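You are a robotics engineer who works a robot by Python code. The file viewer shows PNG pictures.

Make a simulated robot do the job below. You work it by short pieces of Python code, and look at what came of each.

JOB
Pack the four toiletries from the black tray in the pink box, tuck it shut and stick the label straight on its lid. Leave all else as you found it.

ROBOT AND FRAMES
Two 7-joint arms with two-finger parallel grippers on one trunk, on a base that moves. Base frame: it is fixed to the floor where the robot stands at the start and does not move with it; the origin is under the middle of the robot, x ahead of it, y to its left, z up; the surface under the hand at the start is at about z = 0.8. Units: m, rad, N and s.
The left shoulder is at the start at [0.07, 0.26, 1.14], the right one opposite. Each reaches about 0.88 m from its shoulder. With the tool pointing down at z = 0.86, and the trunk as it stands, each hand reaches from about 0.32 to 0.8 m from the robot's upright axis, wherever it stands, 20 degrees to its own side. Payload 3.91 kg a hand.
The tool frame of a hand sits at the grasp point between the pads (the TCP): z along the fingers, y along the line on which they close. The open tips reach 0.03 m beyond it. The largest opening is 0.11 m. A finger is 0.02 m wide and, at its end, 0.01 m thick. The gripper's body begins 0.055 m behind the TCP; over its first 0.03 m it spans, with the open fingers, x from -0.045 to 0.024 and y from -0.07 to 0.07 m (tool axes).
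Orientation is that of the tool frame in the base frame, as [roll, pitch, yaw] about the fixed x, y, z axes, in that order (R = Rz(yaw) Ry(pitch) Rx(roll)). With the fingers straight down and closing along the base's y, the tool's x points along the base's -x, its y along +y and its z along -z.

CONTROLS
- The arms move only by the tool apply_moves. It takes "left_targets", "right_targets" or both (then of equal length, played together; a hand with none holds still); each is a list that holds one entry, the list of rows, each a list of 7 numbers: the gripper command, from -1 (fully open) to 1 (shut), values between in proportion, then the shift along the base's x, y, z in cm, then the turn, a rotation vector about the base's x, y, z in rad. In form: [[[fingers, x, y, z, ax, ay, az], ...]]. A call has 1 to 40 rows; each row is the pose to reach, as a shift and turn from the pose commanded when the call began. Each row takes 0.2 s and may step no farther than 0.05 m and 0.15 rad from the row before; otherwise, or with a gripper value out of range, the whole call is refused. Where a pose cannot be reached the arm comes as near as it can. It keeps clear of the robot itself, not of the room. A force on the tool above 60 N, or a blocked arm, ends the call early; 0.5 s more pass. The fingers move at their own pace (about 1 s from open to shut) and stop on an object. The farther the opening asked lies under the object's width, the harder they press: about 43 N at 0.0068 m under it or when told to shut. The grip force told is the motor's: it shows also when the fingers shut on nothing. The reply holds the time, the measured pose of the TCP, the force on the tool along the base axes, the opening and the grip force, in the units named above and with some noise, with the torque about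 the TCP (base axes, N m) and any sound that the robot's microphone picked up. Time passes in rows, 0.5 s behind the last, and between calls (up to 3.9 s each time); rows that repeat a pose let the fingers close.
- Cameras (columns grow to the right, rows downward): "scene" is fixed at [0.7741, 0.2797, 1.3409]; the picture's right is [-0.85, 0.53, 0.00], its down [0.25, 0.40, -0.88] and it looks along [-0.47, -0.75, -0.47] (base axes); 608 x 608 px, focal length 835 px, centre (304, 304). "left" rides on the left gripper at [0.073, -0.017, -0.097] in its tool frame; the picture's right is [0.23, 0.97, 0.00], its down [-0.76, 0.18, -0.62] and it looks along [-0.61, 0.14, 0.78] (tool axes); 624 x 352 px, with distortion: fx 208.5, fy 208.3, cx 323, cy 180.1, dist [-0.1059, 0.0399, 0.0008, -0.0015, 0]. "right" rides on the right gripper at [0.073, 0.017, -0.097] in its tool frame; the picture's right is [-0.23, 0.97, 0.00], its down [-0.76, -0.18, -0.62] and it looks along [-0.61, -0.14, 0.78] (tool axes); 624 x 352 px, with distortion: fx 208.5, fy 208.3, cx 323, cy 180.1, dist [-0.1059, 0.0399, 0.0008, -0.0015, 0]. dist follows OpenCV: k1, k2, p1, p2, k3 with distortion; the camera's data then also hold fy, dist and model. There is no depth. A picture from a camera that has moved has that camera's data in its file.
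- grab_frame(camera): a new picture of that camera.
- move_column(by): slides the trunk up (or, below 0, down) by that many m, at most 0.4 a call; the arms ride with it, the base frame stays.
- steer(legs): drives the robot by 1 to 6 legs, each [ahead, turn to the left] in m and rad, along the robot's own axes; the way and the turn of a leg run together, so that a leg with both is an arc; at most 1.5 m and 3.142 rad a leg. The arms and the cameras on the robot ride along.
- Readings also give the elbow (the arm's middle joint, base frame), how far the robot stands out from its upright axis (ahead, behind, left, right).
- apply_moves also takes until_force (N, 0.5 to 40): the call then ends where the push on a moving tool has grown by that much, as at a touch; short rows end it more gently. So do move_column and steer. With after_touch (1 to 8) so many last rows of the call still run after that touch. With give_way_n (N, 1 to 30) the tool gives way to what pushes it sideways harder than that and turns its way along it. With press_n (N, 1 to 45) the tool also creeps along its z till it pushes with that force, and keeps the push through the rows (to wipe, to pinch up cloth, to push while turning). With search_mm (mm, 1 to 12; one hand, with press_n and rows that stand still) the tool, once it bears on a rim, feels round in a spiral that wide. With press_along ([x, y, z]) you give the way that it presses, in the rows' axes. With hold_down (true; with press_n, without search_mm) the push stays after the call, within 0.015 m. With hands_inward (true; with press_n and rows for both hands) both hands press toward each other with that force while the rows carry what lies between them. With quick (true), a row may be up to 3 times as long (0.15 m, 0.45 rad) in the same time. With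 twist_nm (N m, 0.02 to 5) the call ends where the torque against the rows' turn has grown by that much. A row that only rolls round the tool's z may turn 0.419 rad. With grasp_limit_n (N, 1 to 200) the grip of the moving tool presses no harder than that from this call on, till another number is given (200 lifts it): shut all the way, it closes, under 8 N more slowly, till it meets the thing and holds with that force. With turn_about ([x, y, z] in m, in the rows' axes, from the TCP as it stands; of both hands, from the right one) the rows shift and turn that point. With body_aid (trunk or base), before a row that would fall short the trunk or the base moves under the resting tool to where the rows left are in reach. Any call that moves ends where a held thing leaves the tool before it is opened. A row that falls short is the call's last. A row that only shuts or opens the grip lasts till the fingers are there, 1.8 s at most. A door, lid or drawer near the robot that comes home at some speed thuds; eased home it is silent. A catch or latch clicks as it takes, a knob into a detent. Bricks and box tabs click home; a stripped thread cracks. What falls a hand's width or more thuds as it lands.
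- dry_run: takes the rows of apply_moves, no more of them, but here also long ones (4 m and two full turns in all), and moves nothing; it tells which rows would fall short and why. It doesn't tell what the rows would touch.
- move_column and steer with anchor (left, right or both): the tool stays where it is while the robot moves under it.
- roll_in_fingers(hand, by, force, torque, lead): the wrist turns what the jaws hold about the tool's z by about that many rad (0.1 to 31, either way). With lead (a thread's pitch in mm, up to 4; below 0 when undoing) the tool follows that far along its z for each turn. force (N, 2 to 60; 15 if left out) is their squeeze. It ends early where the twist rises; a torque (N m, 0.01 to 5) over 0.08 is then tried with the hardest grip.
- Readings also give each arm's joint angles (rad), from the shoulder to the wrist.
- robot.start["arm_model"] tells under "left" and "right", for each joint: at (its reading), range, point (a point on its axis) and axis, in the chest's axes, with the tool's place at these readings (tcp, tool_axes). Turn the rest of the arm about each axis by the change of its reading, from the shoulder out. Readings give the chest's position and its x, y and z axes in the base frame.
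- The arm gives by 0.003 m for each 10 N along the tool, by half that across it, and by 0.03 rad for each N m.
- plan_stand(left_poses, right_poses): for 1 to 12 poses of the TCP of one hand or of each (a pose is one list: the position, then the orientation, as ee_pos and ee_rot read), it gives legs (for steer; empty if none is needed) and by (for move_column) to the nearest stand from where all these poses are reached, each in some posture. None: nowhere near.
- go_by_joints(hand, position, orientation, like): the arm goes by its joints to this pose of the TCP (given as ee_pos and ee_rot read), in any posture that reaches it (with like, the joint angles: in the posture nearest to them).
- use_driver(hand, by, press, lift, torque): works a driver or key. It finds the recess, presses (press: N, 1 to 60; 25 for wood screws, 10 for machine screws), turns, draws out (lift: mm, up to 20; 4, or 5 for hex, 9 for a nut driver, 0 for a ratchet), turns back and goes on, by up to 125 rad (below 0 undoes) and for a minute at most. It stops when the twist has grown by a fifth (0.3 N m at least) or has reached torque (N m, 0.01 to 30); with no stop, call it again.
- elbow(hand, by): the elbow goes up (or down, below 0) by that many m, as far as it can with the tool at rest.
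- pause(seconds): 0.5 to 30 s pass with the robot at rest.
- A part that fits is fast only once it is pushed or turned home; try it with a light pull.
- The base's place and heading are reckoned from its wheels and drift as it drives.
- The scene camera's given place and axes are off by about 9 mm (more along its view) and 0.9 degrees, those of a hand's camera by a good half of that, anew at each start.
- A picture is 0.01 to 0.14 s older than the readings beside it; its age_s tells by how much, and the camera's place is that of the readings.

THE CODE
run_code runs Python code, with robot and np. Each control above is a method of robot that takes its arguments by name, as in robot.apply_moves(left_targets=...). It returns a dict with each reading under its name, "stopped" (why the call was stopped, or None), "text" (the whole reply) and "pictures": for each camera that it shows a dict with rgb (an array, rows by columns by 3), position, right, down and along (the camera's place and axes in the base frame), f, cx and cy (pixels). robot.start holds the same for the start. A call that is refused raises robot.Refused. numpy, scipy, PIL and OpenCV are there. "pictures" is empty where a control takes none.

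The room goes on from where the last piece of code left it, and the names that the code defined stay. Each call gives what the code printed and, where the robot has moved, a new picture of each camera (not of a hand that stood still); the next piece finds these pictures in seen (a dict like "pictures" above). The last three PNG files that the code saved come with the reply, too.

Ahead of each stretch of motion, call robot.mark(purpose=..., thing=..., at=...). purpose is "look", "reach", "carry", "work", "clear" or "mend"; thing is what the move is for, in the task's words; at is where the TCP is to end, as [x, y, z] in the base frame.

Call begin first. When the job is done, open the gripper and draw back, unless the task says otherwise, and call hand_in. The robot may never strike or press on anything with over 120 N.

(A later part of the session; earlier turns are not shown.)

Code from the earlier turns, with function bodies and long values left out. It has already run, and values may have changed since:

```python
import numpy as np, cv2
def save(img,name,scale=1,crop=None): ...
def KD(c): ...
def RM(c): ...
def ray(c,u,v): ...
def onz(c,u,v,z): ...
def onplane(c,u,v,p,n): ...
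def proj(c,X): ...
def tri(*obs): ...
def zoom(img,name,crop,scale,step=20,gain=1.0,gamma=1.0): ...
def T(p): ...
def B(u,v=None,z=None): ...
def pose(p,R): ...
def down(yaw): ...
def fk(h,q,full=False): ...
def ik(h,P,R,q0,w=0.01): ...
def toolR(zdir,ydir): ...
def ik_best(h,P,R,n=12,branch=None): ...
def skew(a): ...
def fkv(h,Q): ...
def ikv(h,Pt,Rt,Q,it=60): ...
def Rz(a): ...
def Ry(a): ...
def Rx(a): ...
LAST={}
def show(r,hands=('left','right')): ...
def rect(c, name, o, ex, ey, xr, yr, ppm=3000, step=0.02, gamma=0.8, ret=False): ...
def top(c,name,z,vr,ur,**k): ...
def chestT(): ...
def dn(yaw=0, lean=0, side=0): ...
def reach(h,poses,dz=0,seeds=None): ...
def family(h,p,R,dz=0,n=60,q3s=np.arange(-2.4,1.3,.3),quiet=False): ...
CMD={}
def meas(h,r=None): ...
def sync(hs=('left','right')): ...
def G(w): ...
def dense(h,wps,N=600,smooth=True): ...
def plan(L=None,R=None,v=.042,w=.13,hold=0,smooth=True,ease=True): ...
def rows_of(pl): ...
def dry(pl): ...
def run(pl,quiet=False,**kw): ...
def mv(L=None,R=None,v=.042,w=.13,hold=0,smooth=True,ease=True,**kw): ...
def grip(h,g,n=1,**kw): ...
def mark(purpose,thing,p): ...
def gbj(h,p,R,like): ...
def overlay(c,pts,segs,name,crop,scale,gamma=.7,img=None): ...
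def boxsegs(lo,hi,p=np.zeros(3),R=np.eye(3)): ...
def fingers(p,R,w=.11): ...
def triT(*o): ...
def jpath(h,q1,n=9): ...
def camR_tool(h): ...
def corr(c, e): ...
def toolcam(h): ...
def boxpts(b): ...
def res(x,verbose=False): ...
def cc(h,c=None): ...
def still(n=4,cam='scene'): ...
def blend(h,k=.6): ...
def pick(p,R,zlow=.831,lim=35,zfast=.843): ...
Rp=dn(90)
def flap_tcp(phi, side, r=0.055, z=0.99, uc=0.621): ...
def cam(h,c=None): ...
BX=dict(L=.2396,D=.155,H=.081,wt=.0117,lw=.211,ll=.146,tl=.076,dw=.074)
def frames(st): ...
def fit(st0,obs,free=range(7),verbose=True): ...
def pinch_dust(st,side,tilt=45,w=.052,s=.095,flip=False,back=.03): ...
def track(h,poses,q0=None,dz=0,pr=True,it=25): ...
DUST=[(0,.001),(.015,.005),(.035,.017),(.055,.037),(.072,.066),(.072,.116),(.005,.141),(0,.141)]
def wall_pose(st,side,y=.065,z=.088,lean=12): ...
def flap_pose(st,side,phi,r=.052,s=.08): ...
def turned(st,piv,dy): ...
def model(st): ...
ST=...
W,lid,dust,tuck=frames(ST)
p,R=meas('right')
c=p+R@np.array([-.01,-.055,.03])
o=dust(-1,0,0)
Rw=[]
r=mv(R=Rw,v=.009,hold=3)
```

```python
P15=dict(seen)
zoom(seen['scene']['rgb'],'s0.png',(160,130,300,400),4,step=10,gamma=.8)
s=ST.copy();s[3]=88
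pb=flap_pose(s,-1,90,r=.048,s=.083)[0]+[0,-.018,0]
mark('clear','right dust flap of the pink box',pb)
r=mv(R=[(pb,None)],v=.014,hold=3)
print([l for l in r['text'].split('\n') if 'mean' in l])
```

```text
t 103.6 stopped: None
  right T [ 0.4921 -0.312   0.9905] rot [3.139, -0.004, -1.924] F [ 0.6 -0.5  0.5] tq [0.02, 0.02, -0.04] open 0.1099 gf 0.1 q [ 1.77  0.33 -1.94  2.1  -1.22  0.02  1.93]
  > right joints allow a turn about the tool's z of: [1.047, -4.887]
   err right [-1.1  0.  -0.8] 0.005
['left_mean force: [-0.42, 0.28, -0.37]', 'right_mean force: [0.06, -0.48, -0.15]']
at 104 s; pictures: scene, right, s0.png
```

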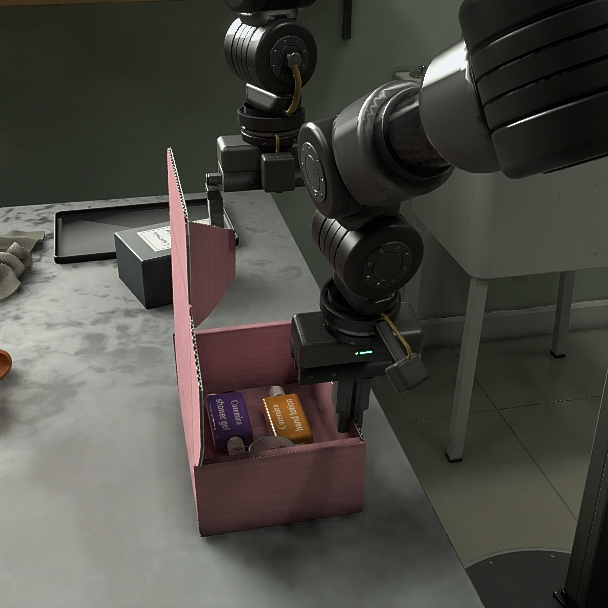

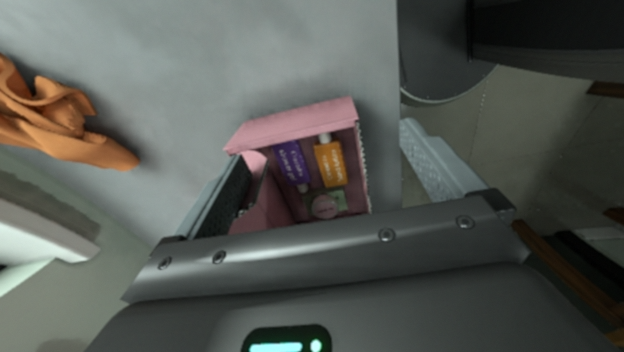

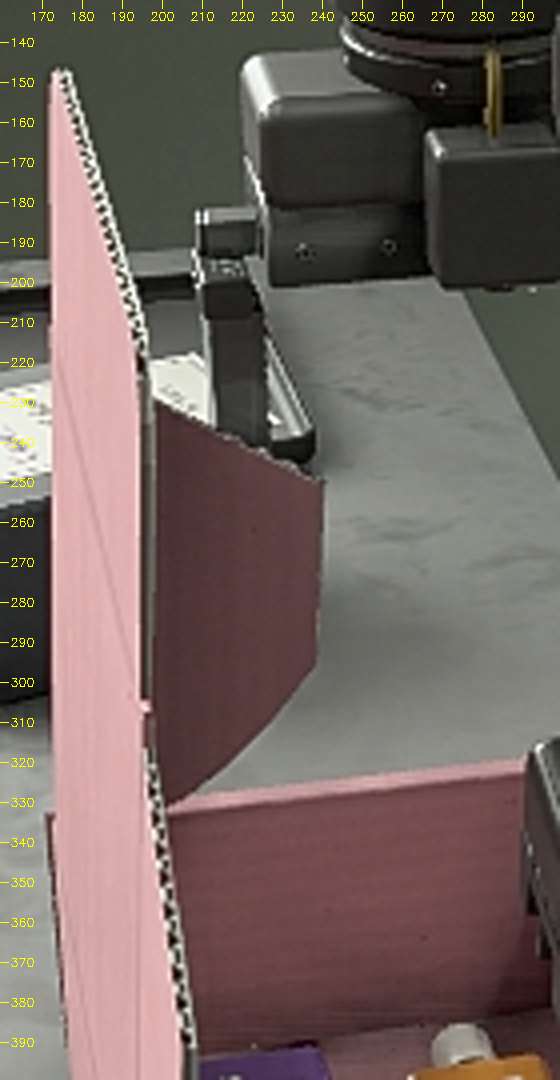

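```python
P16=dict(seen)
zoom(seen['scene']['rgb'],'s1.png',(160,130,300,400),4,step=10,gamma=.8)
zoom(seen['right']['rgb'],'r1.png',(110,60,400,260),4,step=10,gamma=.8)
zoom(P15['right']['rgb'],'r0.png',(110,60,400,260),4,step=10,gamma=.8)
```

```text
at 104 s; pictures: s1.png, r1.png, r0.png
```

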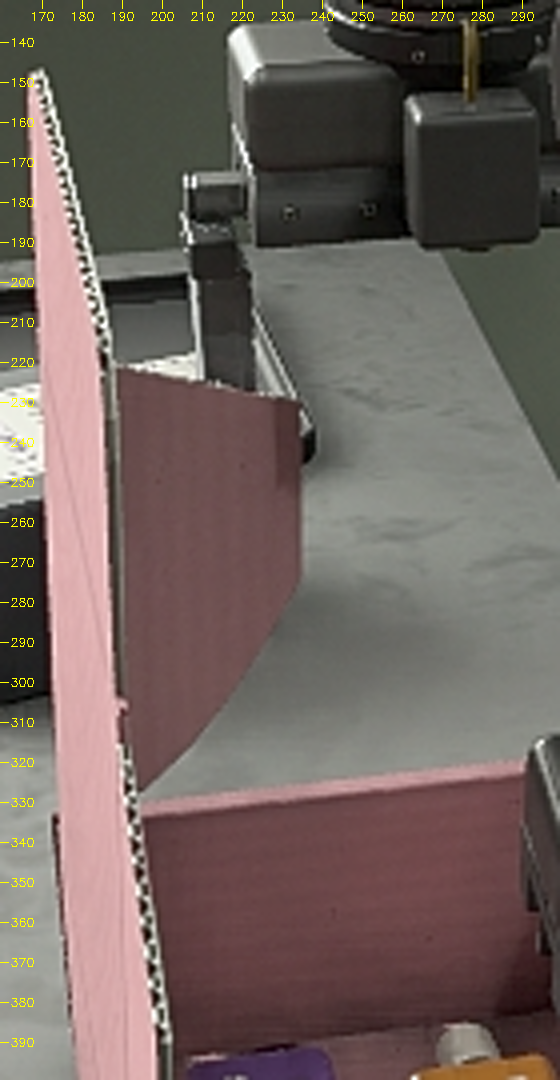

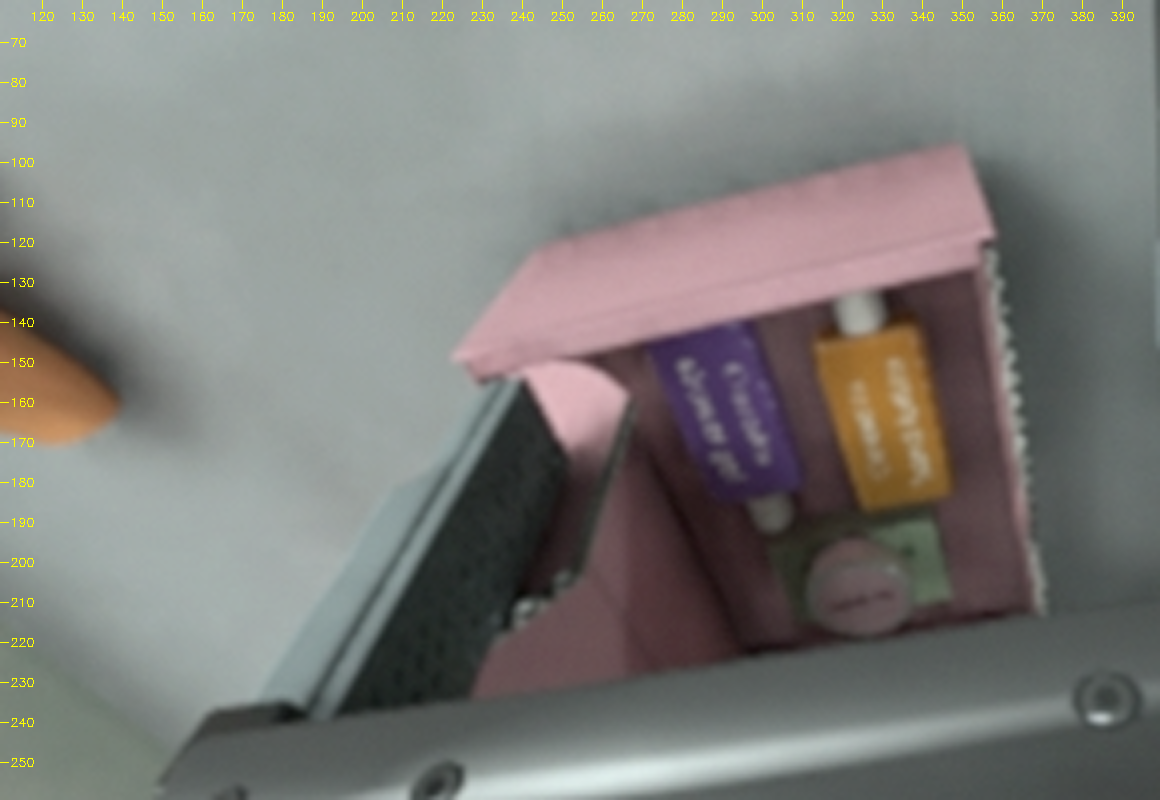

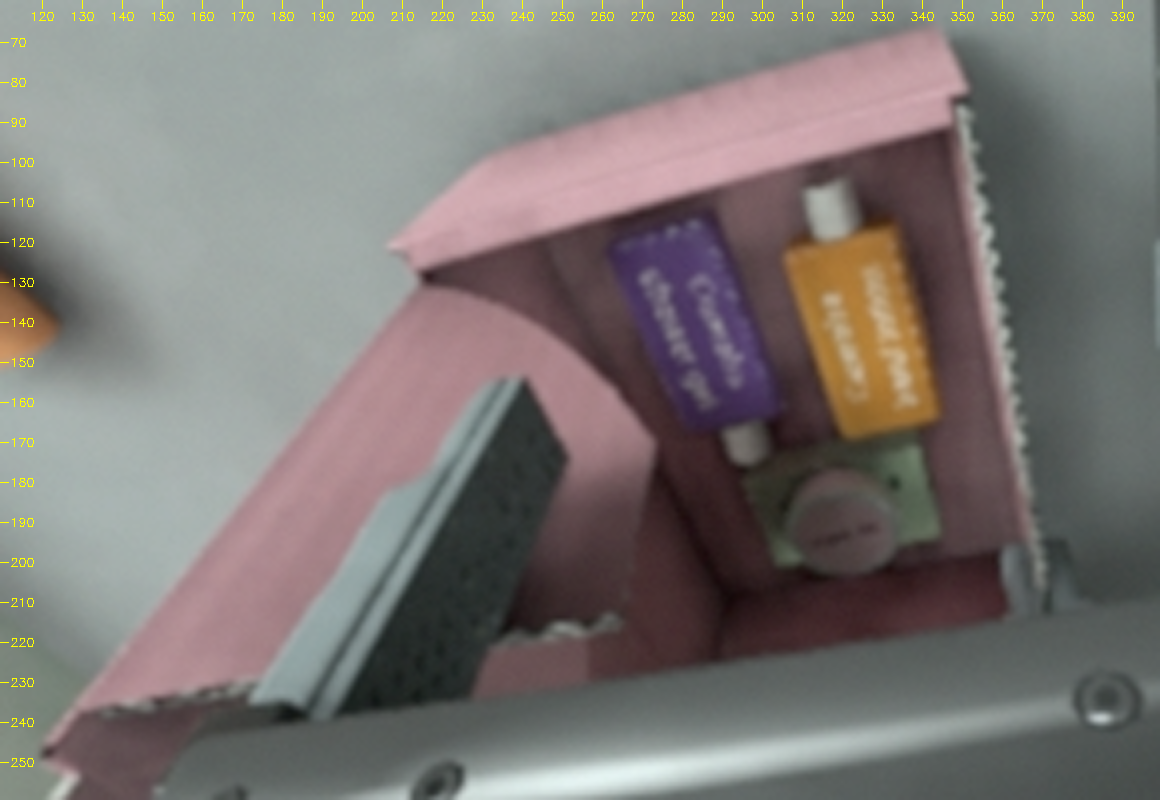

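```python
STa=fit([.53,-.177,0,88,1,110,2],[(cam('scene',P15['scene']),dict(tR=(175.5,147.5),tL=(195.5,218),dLu=(207,392),dRu=(240,249.5),dRd=(238.5,295),FLb=(363.5,512.5),BLb=(201,536))),
  (cam('right',P15['right']),dict(BRb=(230.5,98.5),FRb=(344,66.5),FRt=(351.5,82),BRt=(206,120.5),dRd=(273.5,170),dRu=(264.5,214)))])
STb=fit([.53,-.177,0,88,1,80,2],[(cam('scene'),dict(tR=(169,147.5),tL=(187,218),dLu=(200.5,390),dRu=(234,229),dRd=(234.5,273),FLb=(363,512),BLb=(200,535))),
  (cam('right'),dict(BRb=(243,121.5),FRb=(350,95.5),FRt=(358,118.5),BRt=(222,148.5),dRd=(267.5,158),dRu=(252,204)))])
W,lid,dust,tuck=frames(STb);p,R=meas('right');c=p+R@np.array([-.01,-.055,.03]);o=dust(-1,0,0);print('finger corner in flap: w,s,n',[(c-o)@(dust(-1,*e)-o) for e in ((1,0,0),(0,1,0),(0,0,1))])
```

```text
{'tR': [-1.3, 0.2], 'tL': [0.8, 3.1], 'dLu': [0.1, 2.2], 'dRu': [-1.2, 2.7], 'dRd': [-0.3, 0.7], 'FLb': [-0.1, 1.1], 'BLb': [-0.8, 3.4]}
{'BRb': [3.6, -1.4], 'FRb': [0.2, -1.8], 'FRt': [0.3, -3.2], 'BRt': [2.6, -0.7], 'dRd': [0.3, 0.1], 'dRu': [-0.5, -2.3]}
u,v,yaw,alpha,phiL,phiR,phiT [  0.5328  -0.173    0.9922  87.3354   2.0976 112.7123   3.6705]
{'tR': [-0.2, -0.9], 'tL': [0.2, 1.6], 'dLu': [0.1, 2.0], 'dRu': [-1.2, 2.3], 'dRd': [-1.0, 0.1], 'FLb': [-0.5, -0.0], 'BLb': [-0.4, 1.6]}
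{'BRb': [1.4, -1.3], 'FRb': [0.0, -2.1], 'FRt': [0.7, -3.0], 'BRt': [1.5, -0.7], 'dRd': [-0.4, 2.0], 'dRu': [0.5, -1.1]}
u,v,yaw,alpha,phiL,phiR,phiT [ 0.5319 -0.1761  0.4956 88.6919  1.2768 72.8971  2.6054]
finger corner in flap: w,s,n [np.float64(0.0636492104969557), np.float64(0.08171137739357844), np.float64(0.0024410212396981453)]
at 104 s; pictures: none, as the robot has not moved
```

```python
ST=STb.copy();Rw=[]
for ph,al,rr in ((90,87,.054),(112,89,.05),(132,92,.05),(152,95,.05)):
    s=ST.copy();s[3]=al;Rw.append(flap_pose(s,-1,ph,r=rr,s=.083));print(Rw[-1][0])
Rw=[(np.r_[p[:2],.993],R) for p,R in Rw]
mark('work','right dust flap of the pink box',Rw[-1][0])
r=mv(R=Rw,v=.012,hold=3)
print([l for l in r['text'].split('\n') if 'mean' in l])
```

```text
[ 0.4892 -0.2939  0.9901]
[ 0.4922 -0.275   0.9922]
[ 0.5051 -0.2598  0.9943]
[ 0.5227 -0.2484  0.9949]
t 106.1 stopped: None
  right T [ 0.5218 -0.2485  0.9931] rot [3.139, -0.005, -1.91] F [-1.  -1.4  0.4] tq [0.01, 0.0, -0.08] open 0.1098 gf 0.1 q [ 1.75  0.18 -1.92  1.84 -1.23  0.1   1.83]
  > right joints allow a turn about the tool's z of: [1.222, -4.887]
   err right [-0.9 -0.1  0.1] 0.006
['left_mean force: [0.57, 0.57, 0.0]', 'right_mean force: [-0.69, -0.47, -0.06]']
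at 106 s; pictures: scene, right
```

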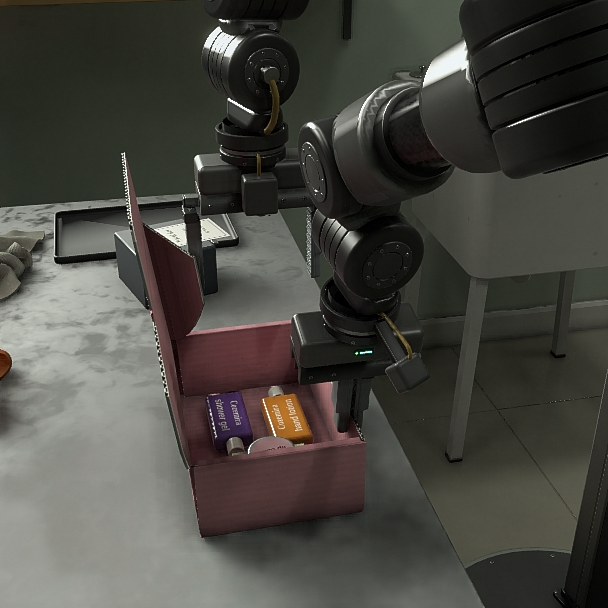

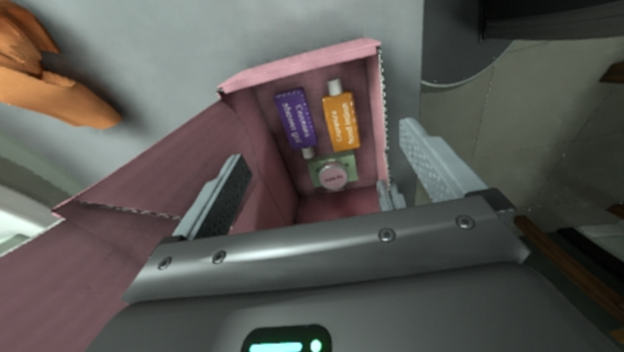

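```python
P17=dict(seen)
zoom(seen['scene']['rgb'],'s1.png',(110,140,260,480),4,step=10,gamma=.8)
zoom(seen['right']['rgb'],'r1.png',(30,30,400,260),3,step=20,gamma=.7)
```

```text
at 106 s; pictures: s1.png, r1.png
```

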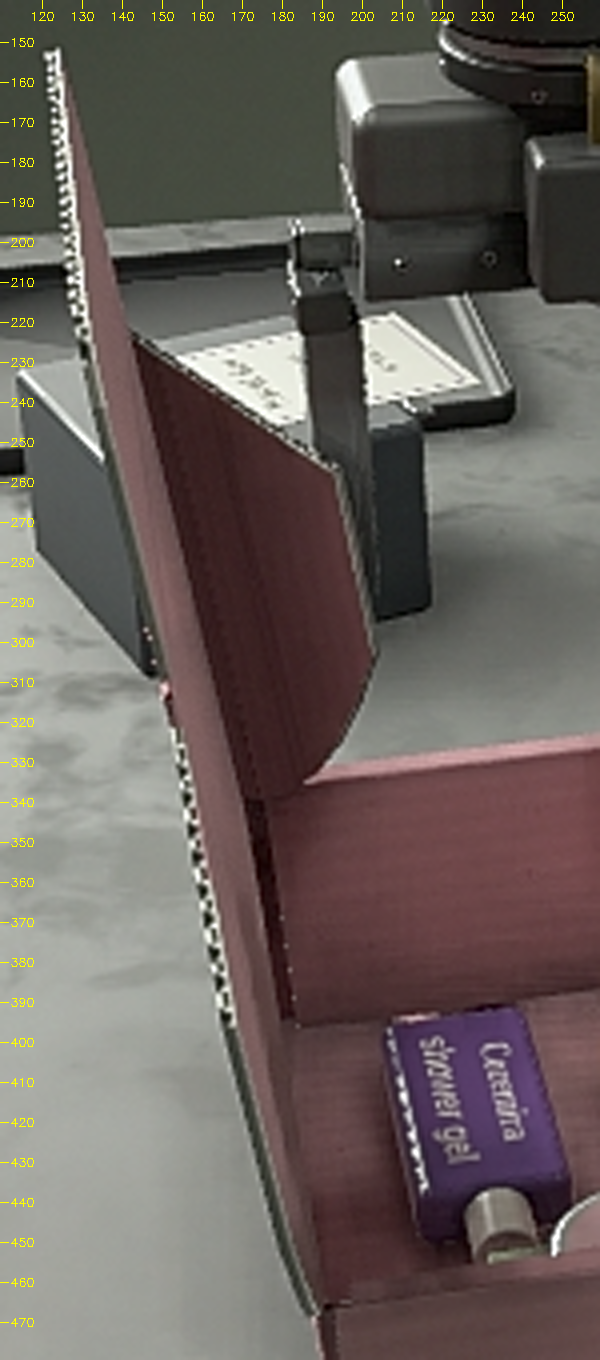

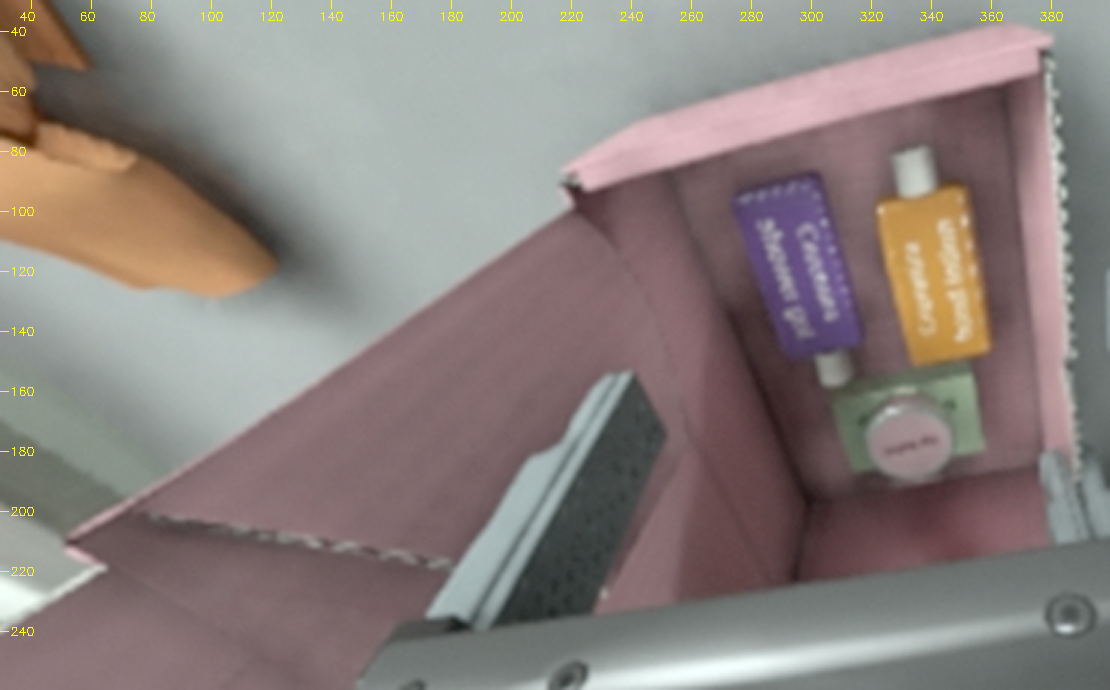

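```python
STc=fit([.532,-.176,0.5,100,1,130,2],[(cam('scene'),dict(tR=(122.5,151.5),tL=(130,224),dLu=(166.5,395),dRu=(193.5,257.5),dRd=(203.5,303),FLb=(363,512),BLb=(200.5,535.5))),
  (cam('right'),dict(BRb=(243,69.5),FRb=(367,37.5),FRt=(380.5,41),BRt=(216,87),dRd=(259.5,176.5),lidR=(55,214)))])
W,lid,dust,tuck=frames(STc);p,R=meas('right');c=p+R@np.array([-.01,-.065,.03]);o=dust(-1,0,0);print('finger corner in flap: w,s,n',[(c-o)@(dust(-1,*e)-o) for e in ((1,0,0),(0,1,0),(0,0,1))])
r=robot.pause(seconds=2);LAST['r']=r;print(T(r['right_mean force']),T(r['left_mean force']))
```

```text
{'tR': [-0.0, 1.6], 'tL': [0.2, 4.7], 'dLu': [0.4, 3.8], 'dRu': [-1.9, -0.9], 'dRd': [1.6, -3.5], 'FLb': [-1.2, 0.5], 'BLb': [-1.7, 2.2]}
{'BRb': [-0.1, -1.0], 'FRb': [-3.0, -1.8], 'FRt': [-0.8, -1.1], 'BRt': [1.1, -3.1], 'dRd': [-0.4, 2.0], 'lidR': [4.0, -8.1]}
u,v,yaw,alpha,phiL,phiR,phiT [  0.5333  -0.1752   0.7369 102.3469   3.5982 138.4966  10.0318]
finger corner in flap: w,s,n [np.float64(0.058312997468067514), np.float64(0.07593422191150939), np.float64(0.0027550941839610443)]
[-0.689  -0.8875 -0.19  ] [ 0.4812  0.7272 -0.07  ]
at 108 s; pictures: scene
```

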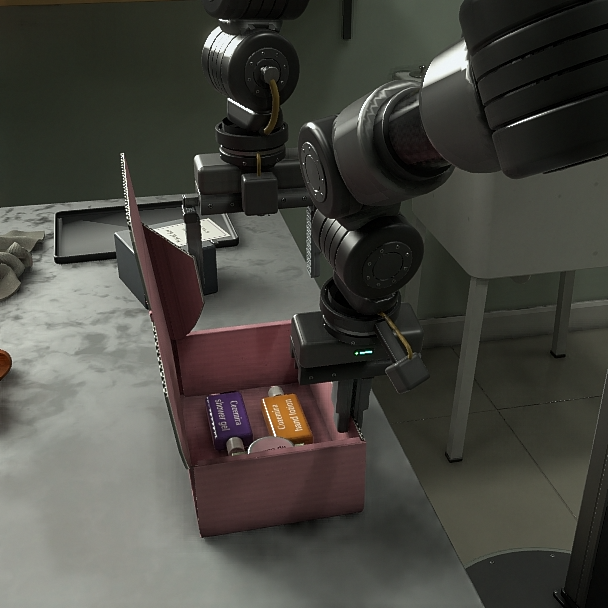

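```python
Rw=[((.497,-.268,.993),Rp),((.488,-.295,.992),Rp),((.488,-.318,.992),Rp)]
mark('clear','right dust flap of the pink box',Rw[-1][0])
r=mv(R=Rw,v=.016,hold=2)
print([l for l in r['text'].split('\n') if 'mean' in l])
```

```text
t 110.0 stopped: None
  right T [ 0.489  -0.3191  0.9929] rot [3.141, -0.003, -1.917] F [ 0.4  0.9 -0.3] tq [-0.02, 0.03, 0.02] open 0.1099 gf 0.1 q [ 1.77  0.35 -1.93  2.13 -1.23  0.01  1.94]
  > right joints allow a turn about the tool's z of: [1.047, -4.887]
   err right [ 1.  -1.1  0.9] 0.003
['left_mean force: [-0.11, 0.04, 0.23]', 'right_mean force: [-0.5, 0.29, 0.17]']
at 110 s; pictures: scene, right
```

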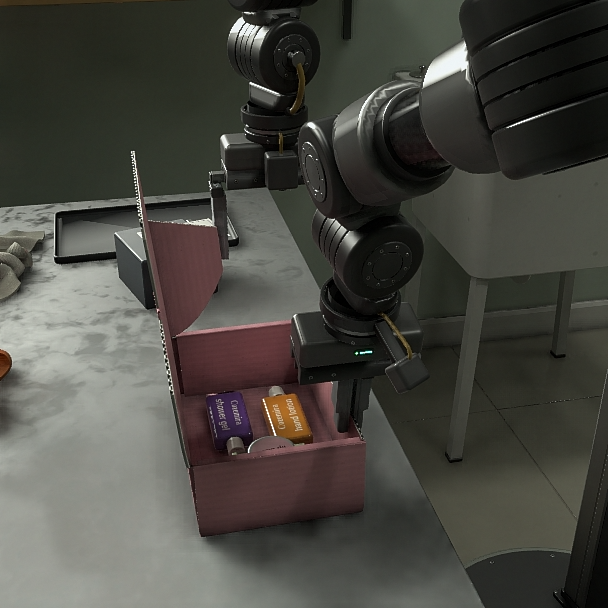

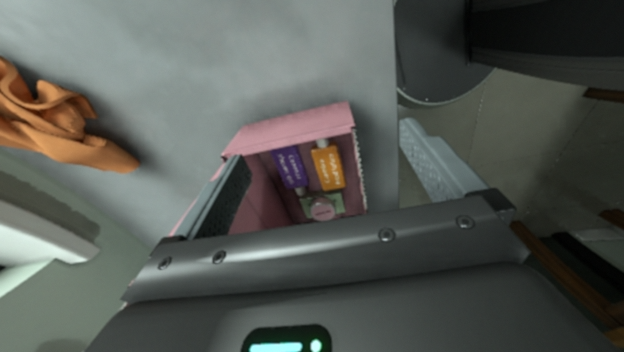

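```python
P18=dict(seen)
zoom(seen['scene']['rgb'],'s1.png',(120,130,270,480),4,step=10,gamma=.8)
zoom(seen['right']['rgb'],'r1.png',(160,80,400,250),5,step=10,gamma=.8)
```

```text
at 110 s; pictures: s1.png, r1.png
```

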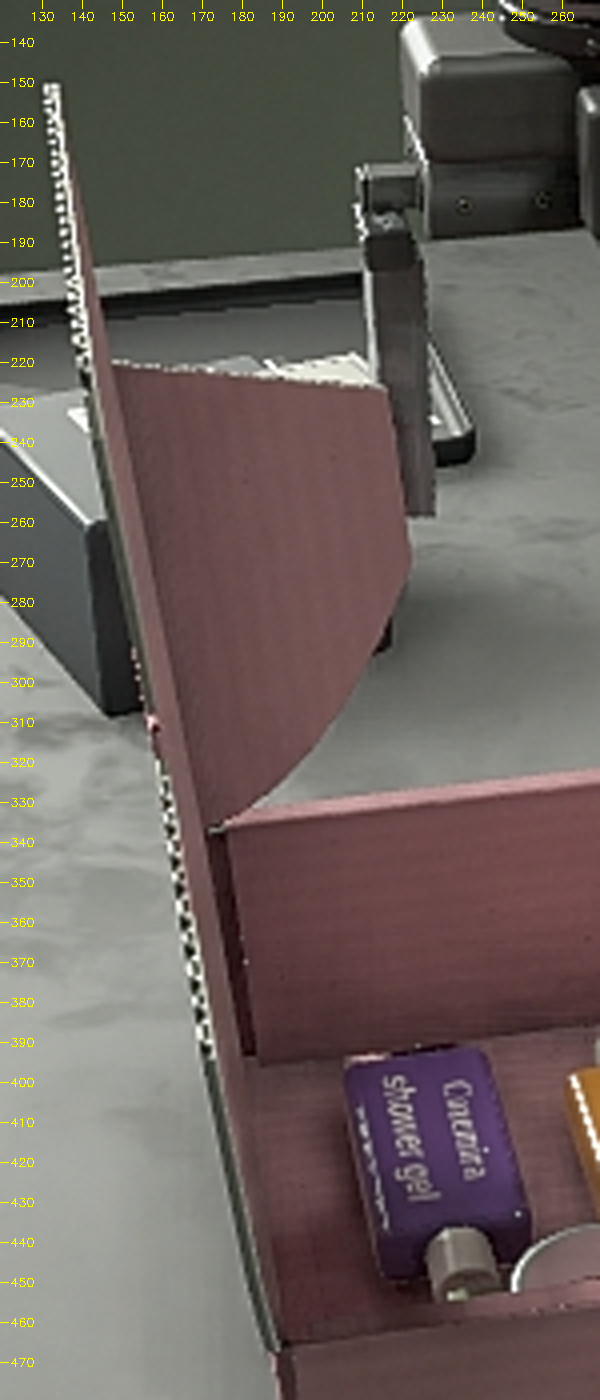

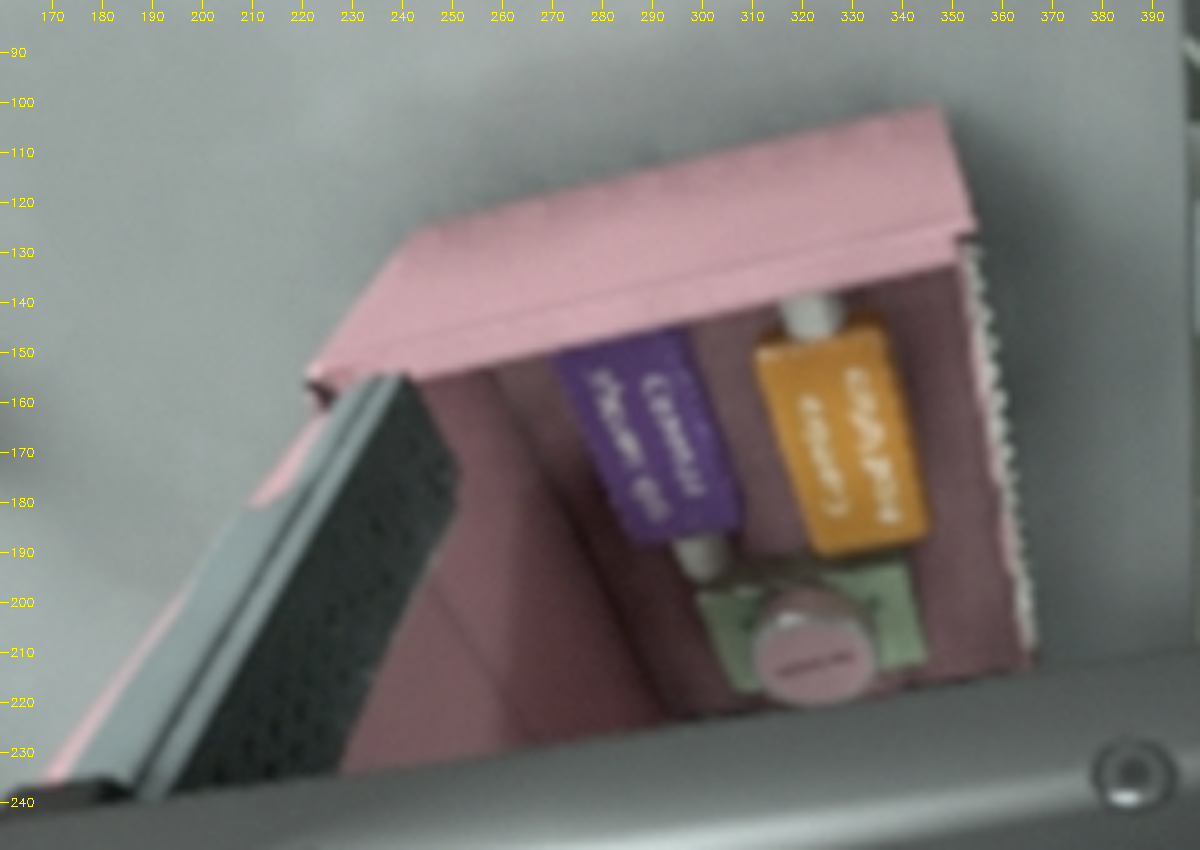

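```python
BX['hs']=0.
def frames(st):
    u,v,yaw,al,pL,pR,pT=st[:7];Rb=Rz(np.radians(yaw));o=np.array([u,v,.8]);a=np.radians(al)
    hinge=np.array([BX['D']/2-.0015+BX['hs'],0,BX['H']-.001]);es=np.array([-np.cos(a),0,np.sin(a)]);en=np.array([-np.sin(a),0,-np.cos(a)]);ev=np.array([0,1.,0])
    W=lambda p:Rb@np.array(p,float)+o
    lid=lambda s,y,n=0:W(hinge+s*es+y*ev+n*en)
    def dust(side,w,s,n=0,phi=None):
        f=np.radians(phi if phi is not None else (pL if side>0 else pR));return lid(s,side*(BX['lw']/2+w*np.cos(f)+n*np.sin(f)),w*np.sin(f)-n*np.cos(f))
    def tuck(d,y,n=0,phi=None):
        f=np.radians(pT if phi is None else phi);return lid(BX['ll']+d*np.cos(f)+n*np.sin(f),y,d*np.sin(f)-n*np.cos(f))
    return W,lid,dust,tuck
for hs in (0,.003):
    BX['hs']=hs
    STd=fit([.532,-.176,0.5,98,1,80,2],[(cam('scene'),dict(tR=(132.5,150.5),tL=(141,223),dLu=(171.5,394),dRu=(215.5,226.5),dRd=(222,271),FLb=(363,512),BLb=(200.5,535.5),lidL=(157.5,310))),
  (cam('right'),dict(BRb=(243,125.5),FRb=(347.5,100),FRt=(355,124.5),BRt=(220.5,154.5)))])
overlay(cam('scene'),[],model(STd)[1],'s1.png',(120,130,380,545),3)
```

```text
{'tR': [-0.4, 0.1], 'tL': [0.5, 2.5], 'dLu': [0.2, 3.5], 'dRu': [0.4, -0.2], 'dRd': [2.5, -3.2], 'FLb': [-0.6, 0.5], 'BLb': [-1.2, 1.9], 'lidL': [-0.0, 6.4]}
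{'BRb': [0.0, -1.1], 'FRb': [-0.9, -1.4], 'FRt': [-0.8, -2.7], 'BRt': [1.8, -1.9]}
u,v,yaw,alpha,phiL,phiR,phiT [ 0.5324 -0.1753  0.5704 98.119  -0.6071 78.1698  3.9029]
{'tR': [-0.3, -0.4], 'tL': [0.3, 1.9], 'dLu': [0.2, 2.9], 'dRu': [-0.0, 0.3], 'dRd': [1.1, -2.6], 'FLb': [-0.6, 0.5], 'BLb': [-1.1, 1.7], 'lidL': [0.1, 5.8]}
{'BRb': [0.2, -1.3], 'FRb': [-0.6, -1.5], 'FRt': [-0.5, -2.8], 'BRt': [2.0, -2.1]}
u,v,yaw,alpha,phiL,phiR,phiT [ 0.5322 -0.1754  0.5007 96.8896 -0.1373 76.9778  2.4736]
at 110 s; pictures: s1.png
```

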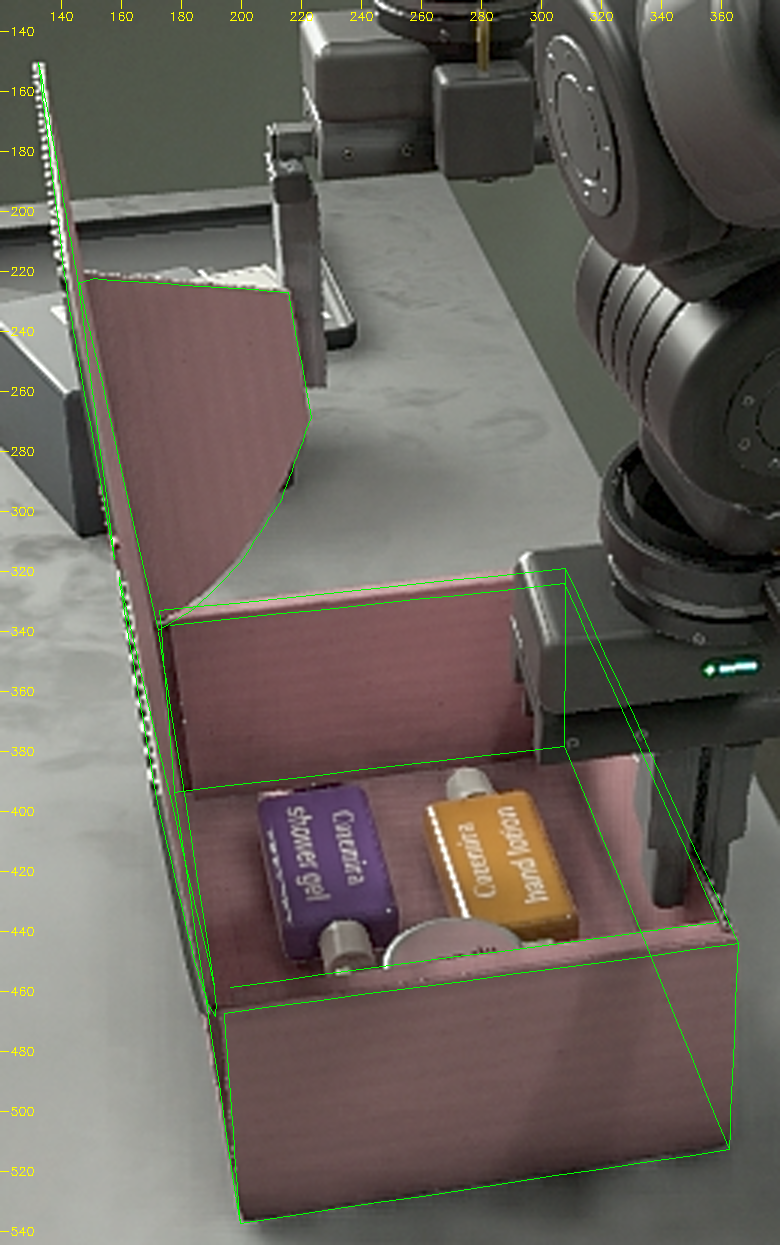

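```python
BX['hs']=.002
ST=STd.copy();ST[3]=97
def side_pinch(st,d=.052,depth=.022,tilt=0,flip=False):
    W,lid,dust,tuck=frames(st);tip=tuck(d,.104-depth);ed=tuck(d+1,.104-depth)-tip;ey=tuck(d,1.104-depth)-tip;t=np.radians(tilt)
    z=-(np.cos(t)*ey+np.sin(t)*ed);x=np.cos(t)*ed-np.sin(t)*ey
    if flip:x=-x
    return tip-.03*z,np.stack([x,np.cross(z,x),z],1)
def S_(al,pT,st=None):
    s=(ST if st is None else st).copy();s[3]=al;s[6]=pT;return s
pre=[((.47,-.07,.95),dn(-90,20)),((.53,.0,.98),dn(-90,45)),((.62,.03,.98),dn(-90,70)),((.69,.01,.97),dn(-90,85)),((.61,-.04,.97),dn(-90,85)),((.6,-.08,.97),dn(-90,85)),((.62,-.02,1.05),dn(-90,88))]
o=track('left',pre)
for tilt in (0,-15,15):
    print('tilt',tilt)
    track('left',[side_pinch(S_(a,f),tilt=tilt) for a,f in ((92,0),(92,30),(92,60),(92,98),(70,98),(50,98),(32,98))],q0=o[-1][0])
def vblock(st,s1=.085,d=.055,y=-.02):
    W,lid,dust,tuck=frames(st);a=lid(s1,y,-.0015);b=tuck(d,y,.0015);yy=(b-a);w=np.linalg.norm(yy);yy/=w
    x=-(lid(0,1)-lid(0,0));z=np.cross(x,yy);return (a+b)/2-.03*z,np.stack([x,yy,z],1),w
for a,f in ((33,98),(31,107),(20,103)):
    p,R,w=vblock(S_(a,f));print(p,R[:,2],w)
print('right');track('right',[wall_pose(ST,-1,y=.07,z=.09)]+[vblock(S_(a,f))[:2] for a,f in ((33,98),(31,107),(20,103))]);
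```

```text
[ 0.47 -0.07  0.95] [ 1.63  0.47 -1.97  1.95 -0.88  0.03  1.25] err 0.000 mg 0.56 elb [0.38 0.22 1.29]
   [0.53 0.   0.98] [ 1.53  0.72 -1.86  1.63 -0.69  0.51  0.86] err 0.000 mg 0.71 elb [0.32 0.29 1.25]
   [0.62 0.03 0.98] [ 1.35  0.53 -1.81  0.93 -0.51  1.19  0.71] err 0.000 mg 0.75 elb [0.36 0.23 1.19]
   [0.69 0.01 0.97] [ 1.29  0.55 -2.02  0.51 -0.25  1.4   0.88] err 1.410 mg 0.48 elb [0.34 0.24 1.17]
   [ 0.61 -0.04  0.97] [ 1.16  0.48 -1.64  0.98 -0.29  1.2   0.85] err 0.000 mg 0.81 elb [0.35 0.22 1.13]
   [ 0.6  -0.08  0.97] [ 1.13  0.48 -1.6   1.09 -0.29  1.07  0.86] err 0.000 mg 0.88 elb [0.35 0.21 1.13]
   [ 0.62 -0.02  1.05] [ 1.24  0.56 -1.54  1.08 -0.34  1.21  0.94] err 0.000 mg 0.80 elb [0.34 0.24 1.17]
tilt 0
   [ 0.616 -0.063  1.078] [ 1.38  0.5  -2.06  1.16  0.7   1.03 -1.41] err 0.000 mg 0.51 elb [0.36 0.23 1.2 ]
   [ 0.59  -0.063  1.072] [ 1.4   0.57 -2.07  1.31  0.62  0.97 -2.05] err 0.000 mg 0.49 elb [0.35 0.25 1.2 ]
   [ 0.57  -0.063  1.053] [ 1.4   0.59 -2.14  1.36  0.66  0.94 -2.61] err 0.000 mg 0.39 elb [0.34 0.25 1.2 ]
   [ 0.563 -0.063  1.02 ] [ 1.4   0.44 -2.49  1.2   1.17  0.82 -3.  ] err 0.005 mg 0.00 elb [0.37 0.22 1.19]
   [ 0.513 -0.064  0.993] [ 1.45  0.4  -2.57  1.3   1.39  0.7  -3.  ] err 0.803 mg 0.00 elb [0.38 0.21 1.21]
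   [ 0.481 -0.064  0.953] [ 1.38  0.36 -2.57  1.26  1.47  0.7  -3.  ] err 1.297 mg 0.00 elb [0.38 0.19 1.18]
   [ 0.464 -0.064  0.91 ] [ 1.22  0.32 -2.57  1.05  1.47  0.65 -3.  ] err 1.535 mg 0.00 elb [0.37 0.17 1.13]
tilt -15
   [ 0.616 -0.064  1.07 ] [ 1.12  0.44 -1.72  1.    0.81  1.19 -1.32] err 0.000 mg 0.65 elb [0.35 0.2  1.12]
   [ 0.594 -0.064  1.065] [ 1.11  0.43 -1.71  0.98  0.84  1.34 -1.79] err 0.000 mg 0.63 elb [0.35 0.2  1.11]
   [ 0.577 -0.064  1.049] [ 1.15  0.42 -1.81  0.95  0.89  1.42 -2.28] err 0.000 mg 0.58 elb [0.36 0.19 1.12]
   [ 0.57  -0.064  1.021] [ 1.19  0.35 -2.01  0.8   1.19  1.42 -2.71] err 0.000 mg 0.28 elb [0.37 0.17 1.13]
   [ 0.52  -0.064  0.996] [ 1.44  0.33 -2.57  1.09  1.45  0.91 -3.  ] err 0.523 mg 0.00 elb [0.39 0.18 1.2 ]
   [ 0.486 -0.065  0.959] [ 1.55  0.3  -2.57  1.28  1.44  0.84 -3.  ] err 1.433 mg 0.00 elb [0.4  0.17 1.24]
   [ 0.467 -0.065  0.917] [ 1.56  0.26 -2.57  1.32  1.44  0.82 -3.  ] err 2.055 mg 0.00 elb [0.41 0.16 1.25]
tilt 15
   [ 0.616 -0.064  1.086] [ 1.62  0.5  -2.24  1.3   0.45  0.93 -1.55] err 0.000 mg 0.33 elb [0.37 0.23 1.27]
   [ 0.586 -0.064  1.079] [ 1.57  0.66 -2.09  1.56  0.22  0.7  -2.27] err 0.000 mg 0.47 elb [0.33 0.28 1.26]
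   [ 0.564 -0.064  1.058] [ 1.52  0.7  -2.18  1.66  0.42  0.56 -2.8 ] err 0.000 mg 0.20 elb [0.32 0.29 1.24]
   [ 0.555 -0.064  1.02 ] [ 1.49  0.48 -2.57  1.48  1.16  0.45 -3.  ] err 0.401 mg 0.00 elb [0.37 0.23 1.22]
   [ 0.507 -0.065  0.989] [ 1.39  0.45 -2.57  1.45  1.39  0.5  -3.  ] err 0.961 mg 0.00 elb [0.37 0.22 1.19]
   [ 0.475 -0.065  0.947] [ 1.21  0.4  -2.57  1.26  1.47  0.53 -3.  ] err 1.171 mg 0.00 elb [0.36 0.2  1.13]
   [ 0.461 -0.065  0.903] [ 0.94  0.32 -2.57  0.86  1.47  0.49 -3.  ] err 1.436 mg 0.00 elb [0.32 0.16 1.04]
[ 0.495  -0.1957  0.9482] [ 0.2197  0.0019 -0.9756] 0.07849769461222633
[ 0.4948 -0.1957  0.9421] [ 0.3195  0.0028 -0.9476] 0.07157370738655934
[ 0.484  -0.1958  0.9195] [ 0.4679  0.0041 -0.8838] 0.07470723852239798
right
   [ 0.457 -0.246  0.89 ] [ 1.52  0.26 -2.01  2.01 -0.97 -0.29  1.84] err 0.000 mg 0.50 elb [ 0.54 -0.5   1.24]
   [ 0.495 -0.196  0.948] [ 1.77 -0.08 -2.1   1.88 -1.11 -0.16  2.1 ] err 0.000 mg 0.32 elb [ 0.51 -0.38  1.34]
   [ 0.495 -0.196  0.942] [ 1.77 -0.13 -2.13  1.91 -1.14 -0.27  2.19] err 0.000 mg 0.27 elb [ 0.51 -0.36  1.33]
   [ 0.484 -0.196  0.92 ] [ 1.71 -0.25 -2.2   1.94 -1.25 -0.45  2.39] err 0.000 mg 0.15 elb [ 0.49 -0.32  1.31]
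at 110 s; pictures: none, as the robot has not moved
```

```python
def cup(st,phi,r=.055,s=.09,op=.06,lean=65):
    # left hand from the side; its front finger holds the left flap at phi
    W,lid,dust,tuck=frames(st);c=dust(1,r,s,.0017,phi);a=np.radians(st[3]-90)
    R=Rz(np.radians(st[2]))@Ry(a*0)@dn(-90,lean);k=np.clip((phi-75)/30,0,1)
    ysg=np.sign(R[0,1])  # tool y toward the back of the box?
    return c+R@np.array([.01,ysg*(op/2+.01*(1-k)),-.03]),R
pR,RR=wall_pose(ST,-1,y=.07,z=.09)
c0=cup(S_(97,0),-6);print(c0[0])
cups=[cup(S_(a,0),f,r=rr) for a,f,rr in ((93,12,.055),(89,30,.055),(87,55,.054),(88,80,.052),(90,105,.05),(91,125,.05))]
pL=CMD['left'][0]
Lw=[(pL+[0,.008,.045],CMD['left'][1],G(.06)),((.50,-.03,.975),dn(-90,30)),((.585,.045,.985),dn(-90,55)),((.655,.05,.98),c0[1]),c0]
o=track('left',[w[:2] for w in Lw]+cups)
track('left',[side_pinch(S_(a,f),tilt=0,flip=True) for a,f in ((92,0),(92,30),(92,60),(92,98),(70,98),(50,98),(32,98))],q0=o[-1][0]);
Rw=[((.478,-.31,.992),Rp,G(.032)),((.468,-.285,.98),dn(90,4)),((.459,-.255,.95),dn(90.5,10)),(pR+[0,0,.025],RR),(pR,RR)]
pl=plan(L=Lw,R=Rw,v=.04);dry(pl)
```

```text
[0.6669 0.0173 0.972 ]
   [ 0.458 -0.104  0.935] [ 1.65  0.29 -2.01  1.95 -0.95 -0.05  1.43] err 0.000 mg 0.52 elb [0.41 0.16 1.29]
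   [ 0.5   -0.03   0.975] [ 1.62  0.63 -1.92  1.84 -0.8   0.24  1.05] err 0.000 mg 0.65 elb [0.34 0.27 1.28]
   [0.585 0.045 0.985] [ 1.48  0.65 -1.87  1.25 -0.66  0.88  0.7 ] err 0.000 mg 0.70 elb [0.33 0.27 1.24]
   [0.655 0.05  0.98 ] [ 1.4   0.4  -1.96  0.66 -0.49  1.33  0.72] err 0.000 mg 0.60 elb [0.39 0.19 1.2 ]
   [0.667 0.017 0.972] [ 1.38  0.34 -1.96  0.63 -0.42  1.3   0.8 ] err 0.000 mg 0.60 elb [0.39 0.17 1.19]
   [0.643 0.017 0.974] [ 1.39  0.45 -1.89  0.85 -0.48  1.17  0.76] err 0.000 mg 0.68 elb [0.38 0.21 1.2 ]
   [0.621 0.011 0.973] [ 1.38  0.52 -1.83  1.02 -0.52  1.06  0.74] err 0.000 mg 0.74 elb [0.36 0.23 1.2 ]
   [ 0.601 -0.005  0.971] [ 1.35  0.58 -1.77  1.16 -0.53  0.94  0.75] err 0.000 mg 0.80 elb [0.35 0.25 1.2 ]
   [ 0.593 -0.027  0.972] [ 1.33  0.58 -1.73  1.24 -0.54  0.87  0.78] err 0.000 mg 0.84 elb [0.34 0.25 1.19]
   [ 0.59  -0.049  0.974] [ 1.32  0.57 -1.7   1.28 -0.54  0.81  0.8 ] err 0.000 mg 0.86 elb [0.35 0.25 1.19]
   [ 0.599 -0.065  0.974] [ 1.31  0.53 -1.69  1.26 -0.54  0.8   0.81] err 0.000 mg 0.87 elb [0.36 0.23 1.19]
   [ 0.616 -0.063  1.078] [ 1.2   0.55 -1.4   1.21 -0.41  1.06  0.99] err 0.000 mg 0.94 elb [0.34 0.24 1.16]
   [ 0.59  -0.063  1.072] [ 1.2   0.63 -1.49  1.35 -0.23  1.01  0.57] err 0.000 mg 1.00 elb [0.32 0.26 1.16]
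   [ 0.57  -0.063  1.053] [ 1.2   0.66 -1.61  1.41 -0.07  0.99  0.11] err 0.000 mg 0.95 elb [0.31 0.27 1.16]
   [ 0.563 -0.063  1.02 ] [ 1.2   0.64 -1.76  1.37  0.12  1.   -0.51] err 0.000 mg 0.81 elb [0.32 0.26 1.15]
   [ 0.513 -0.064  0.993] [ 1.17  0.71 -1.85  1.51  0.19  0.93 -0.95] err 0.000 mg 0.71 elb [0.29 0.28 1.15]
   [ 0.481 -0.064  0.953] [ 1.1   0.72 -1.9   1.53  0.21  0.92 -1.39] err 0.000 mg 0.66 elb [0.28 0.28 1.13]
   [ 0.464 -0.064  0.91 ] [ 1.02  0.7  -1.92  1.46  0.23  0.95 -1.76] err 0.000 mg 0.65 elb [0.27 0.27 1.11]
dry 12 rows: every row is in reach
at 110 s; pictures: scene
```

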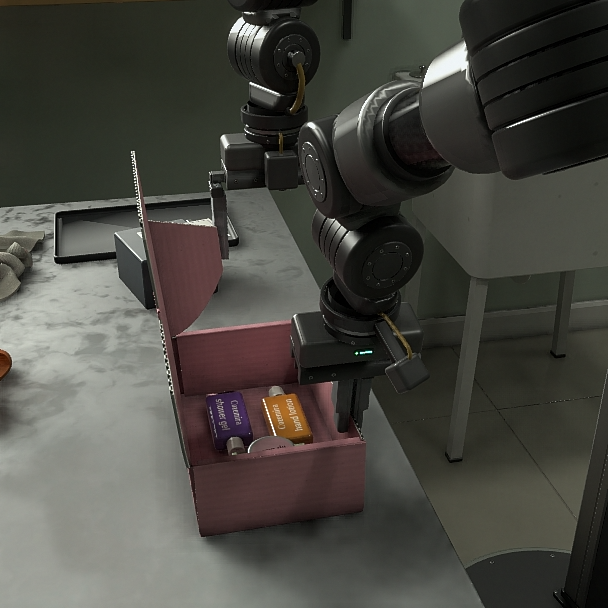

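```python
c0=cup(S_(97,0),-10)
Lw=[(pL+[0,.008,.045],CMD['left'][1],G(.06)),((.50,-.03,.975),dn(-90,30)),((.585,.048,.985),dn(-90,55)),((.668,.05,.978),c0[1]),c0]
pa=plan(L=Lw,v=.04)['left'];pb=plan(R=Rw,v=.02)['right']
pa=[(CMD['left'][0],CMD['left'][1],G(.06))]*3+pa
pb=[(CMD['right'][0],CMD['right'][1],G(.032))]*0+pb
n=len(pa);pb=plan(R=Rw,v=.0105)['right'];print(n,len(pb))
def pad(a,n): return a+[a[-1]]*(n-len(a))
n=max(len(pa),len(pb))
mark('reach','left dust flap (left hand) and front wall (right hand) of the pink box',c0[0])
r=run({'left':pad(pa,n),'right':pad(pb,n)});blend('left',.5);blend('right',.5)
```

```text
15 16
t 113.6 stopped: None
  left T [0.6662 0.0175 0.9715] rot [-3.132, 1.137, 1.242] F [-0.3 -0.2 -0.3] tq [0.01, -0.03, 0.0] open 0.0604 gf 0.0 q [ 1.38  0.34 -1.94  0.64 -0.45  1.29  0.77]
  right T [ 0.4572 -0.2448  0.8909] rot [3.141, 0.21, -1.906] F [ 0.7 -0.2  0.5] tq [0.02, 0.0, 0.03] open 0.0321 gf 0.2 q [ 1.48  0.28 -1.95  2.01 -1.02 -0.31  1.83]
  > left joints allow a turn about the tool's z of: [4.887, -2.618]
  > right joints allow a turn about the tool's z of: [1.222, -4.887]
   err left [-4.4  0.9 -0.1] 0.005
   err right [0.4 1.2 0.9] 0.004
at 114 s; pictures: scene, right, left
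```

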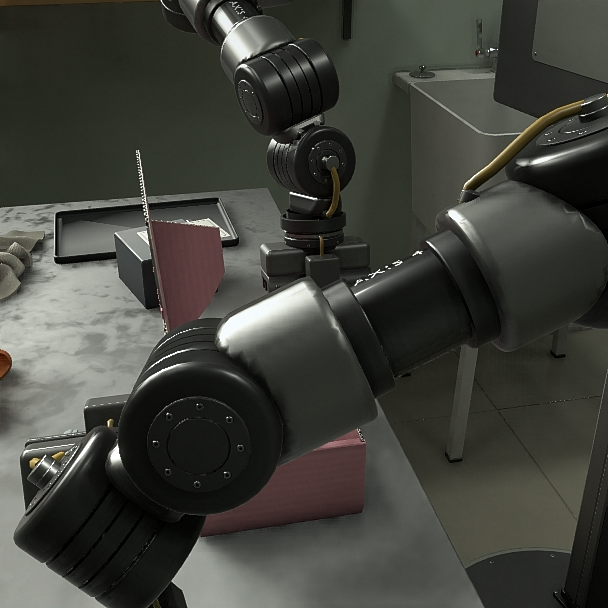

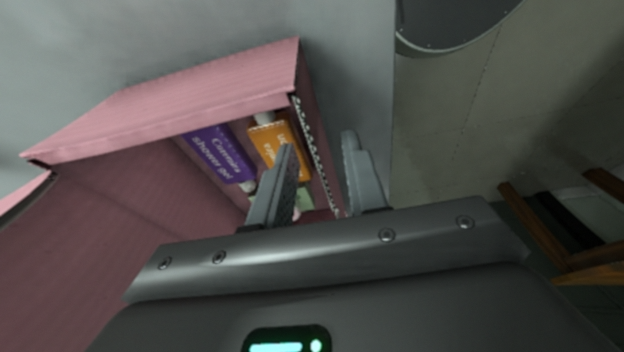

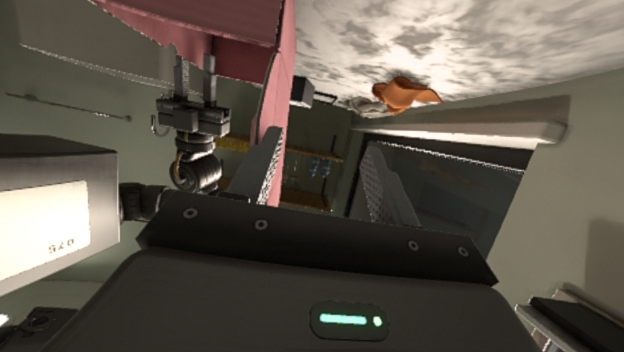

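```python
P19=dict(seen)
s=S_(96,2);s[5]=77
overlay(cam('left'),[],model(s)[1]+fingers(*meas('left'),w=.06),'l1.png',(150,0,420,230),4)
overlay(cam('right'),[],model(s)[1]+fingers(*meas('right'),w=.032),'r1.png',(0,20,420,260),3)
```

```text
code15:9: RuntimeWarning: invalid value encountered in cast
  Pp=px(np.linspace(s[0],s[1],12));cv2.polylines(a,[Pp.round().astype(np.int32)],False,(0,255,0),1)
at 114 s; pictures: l1.png, r1.png
```

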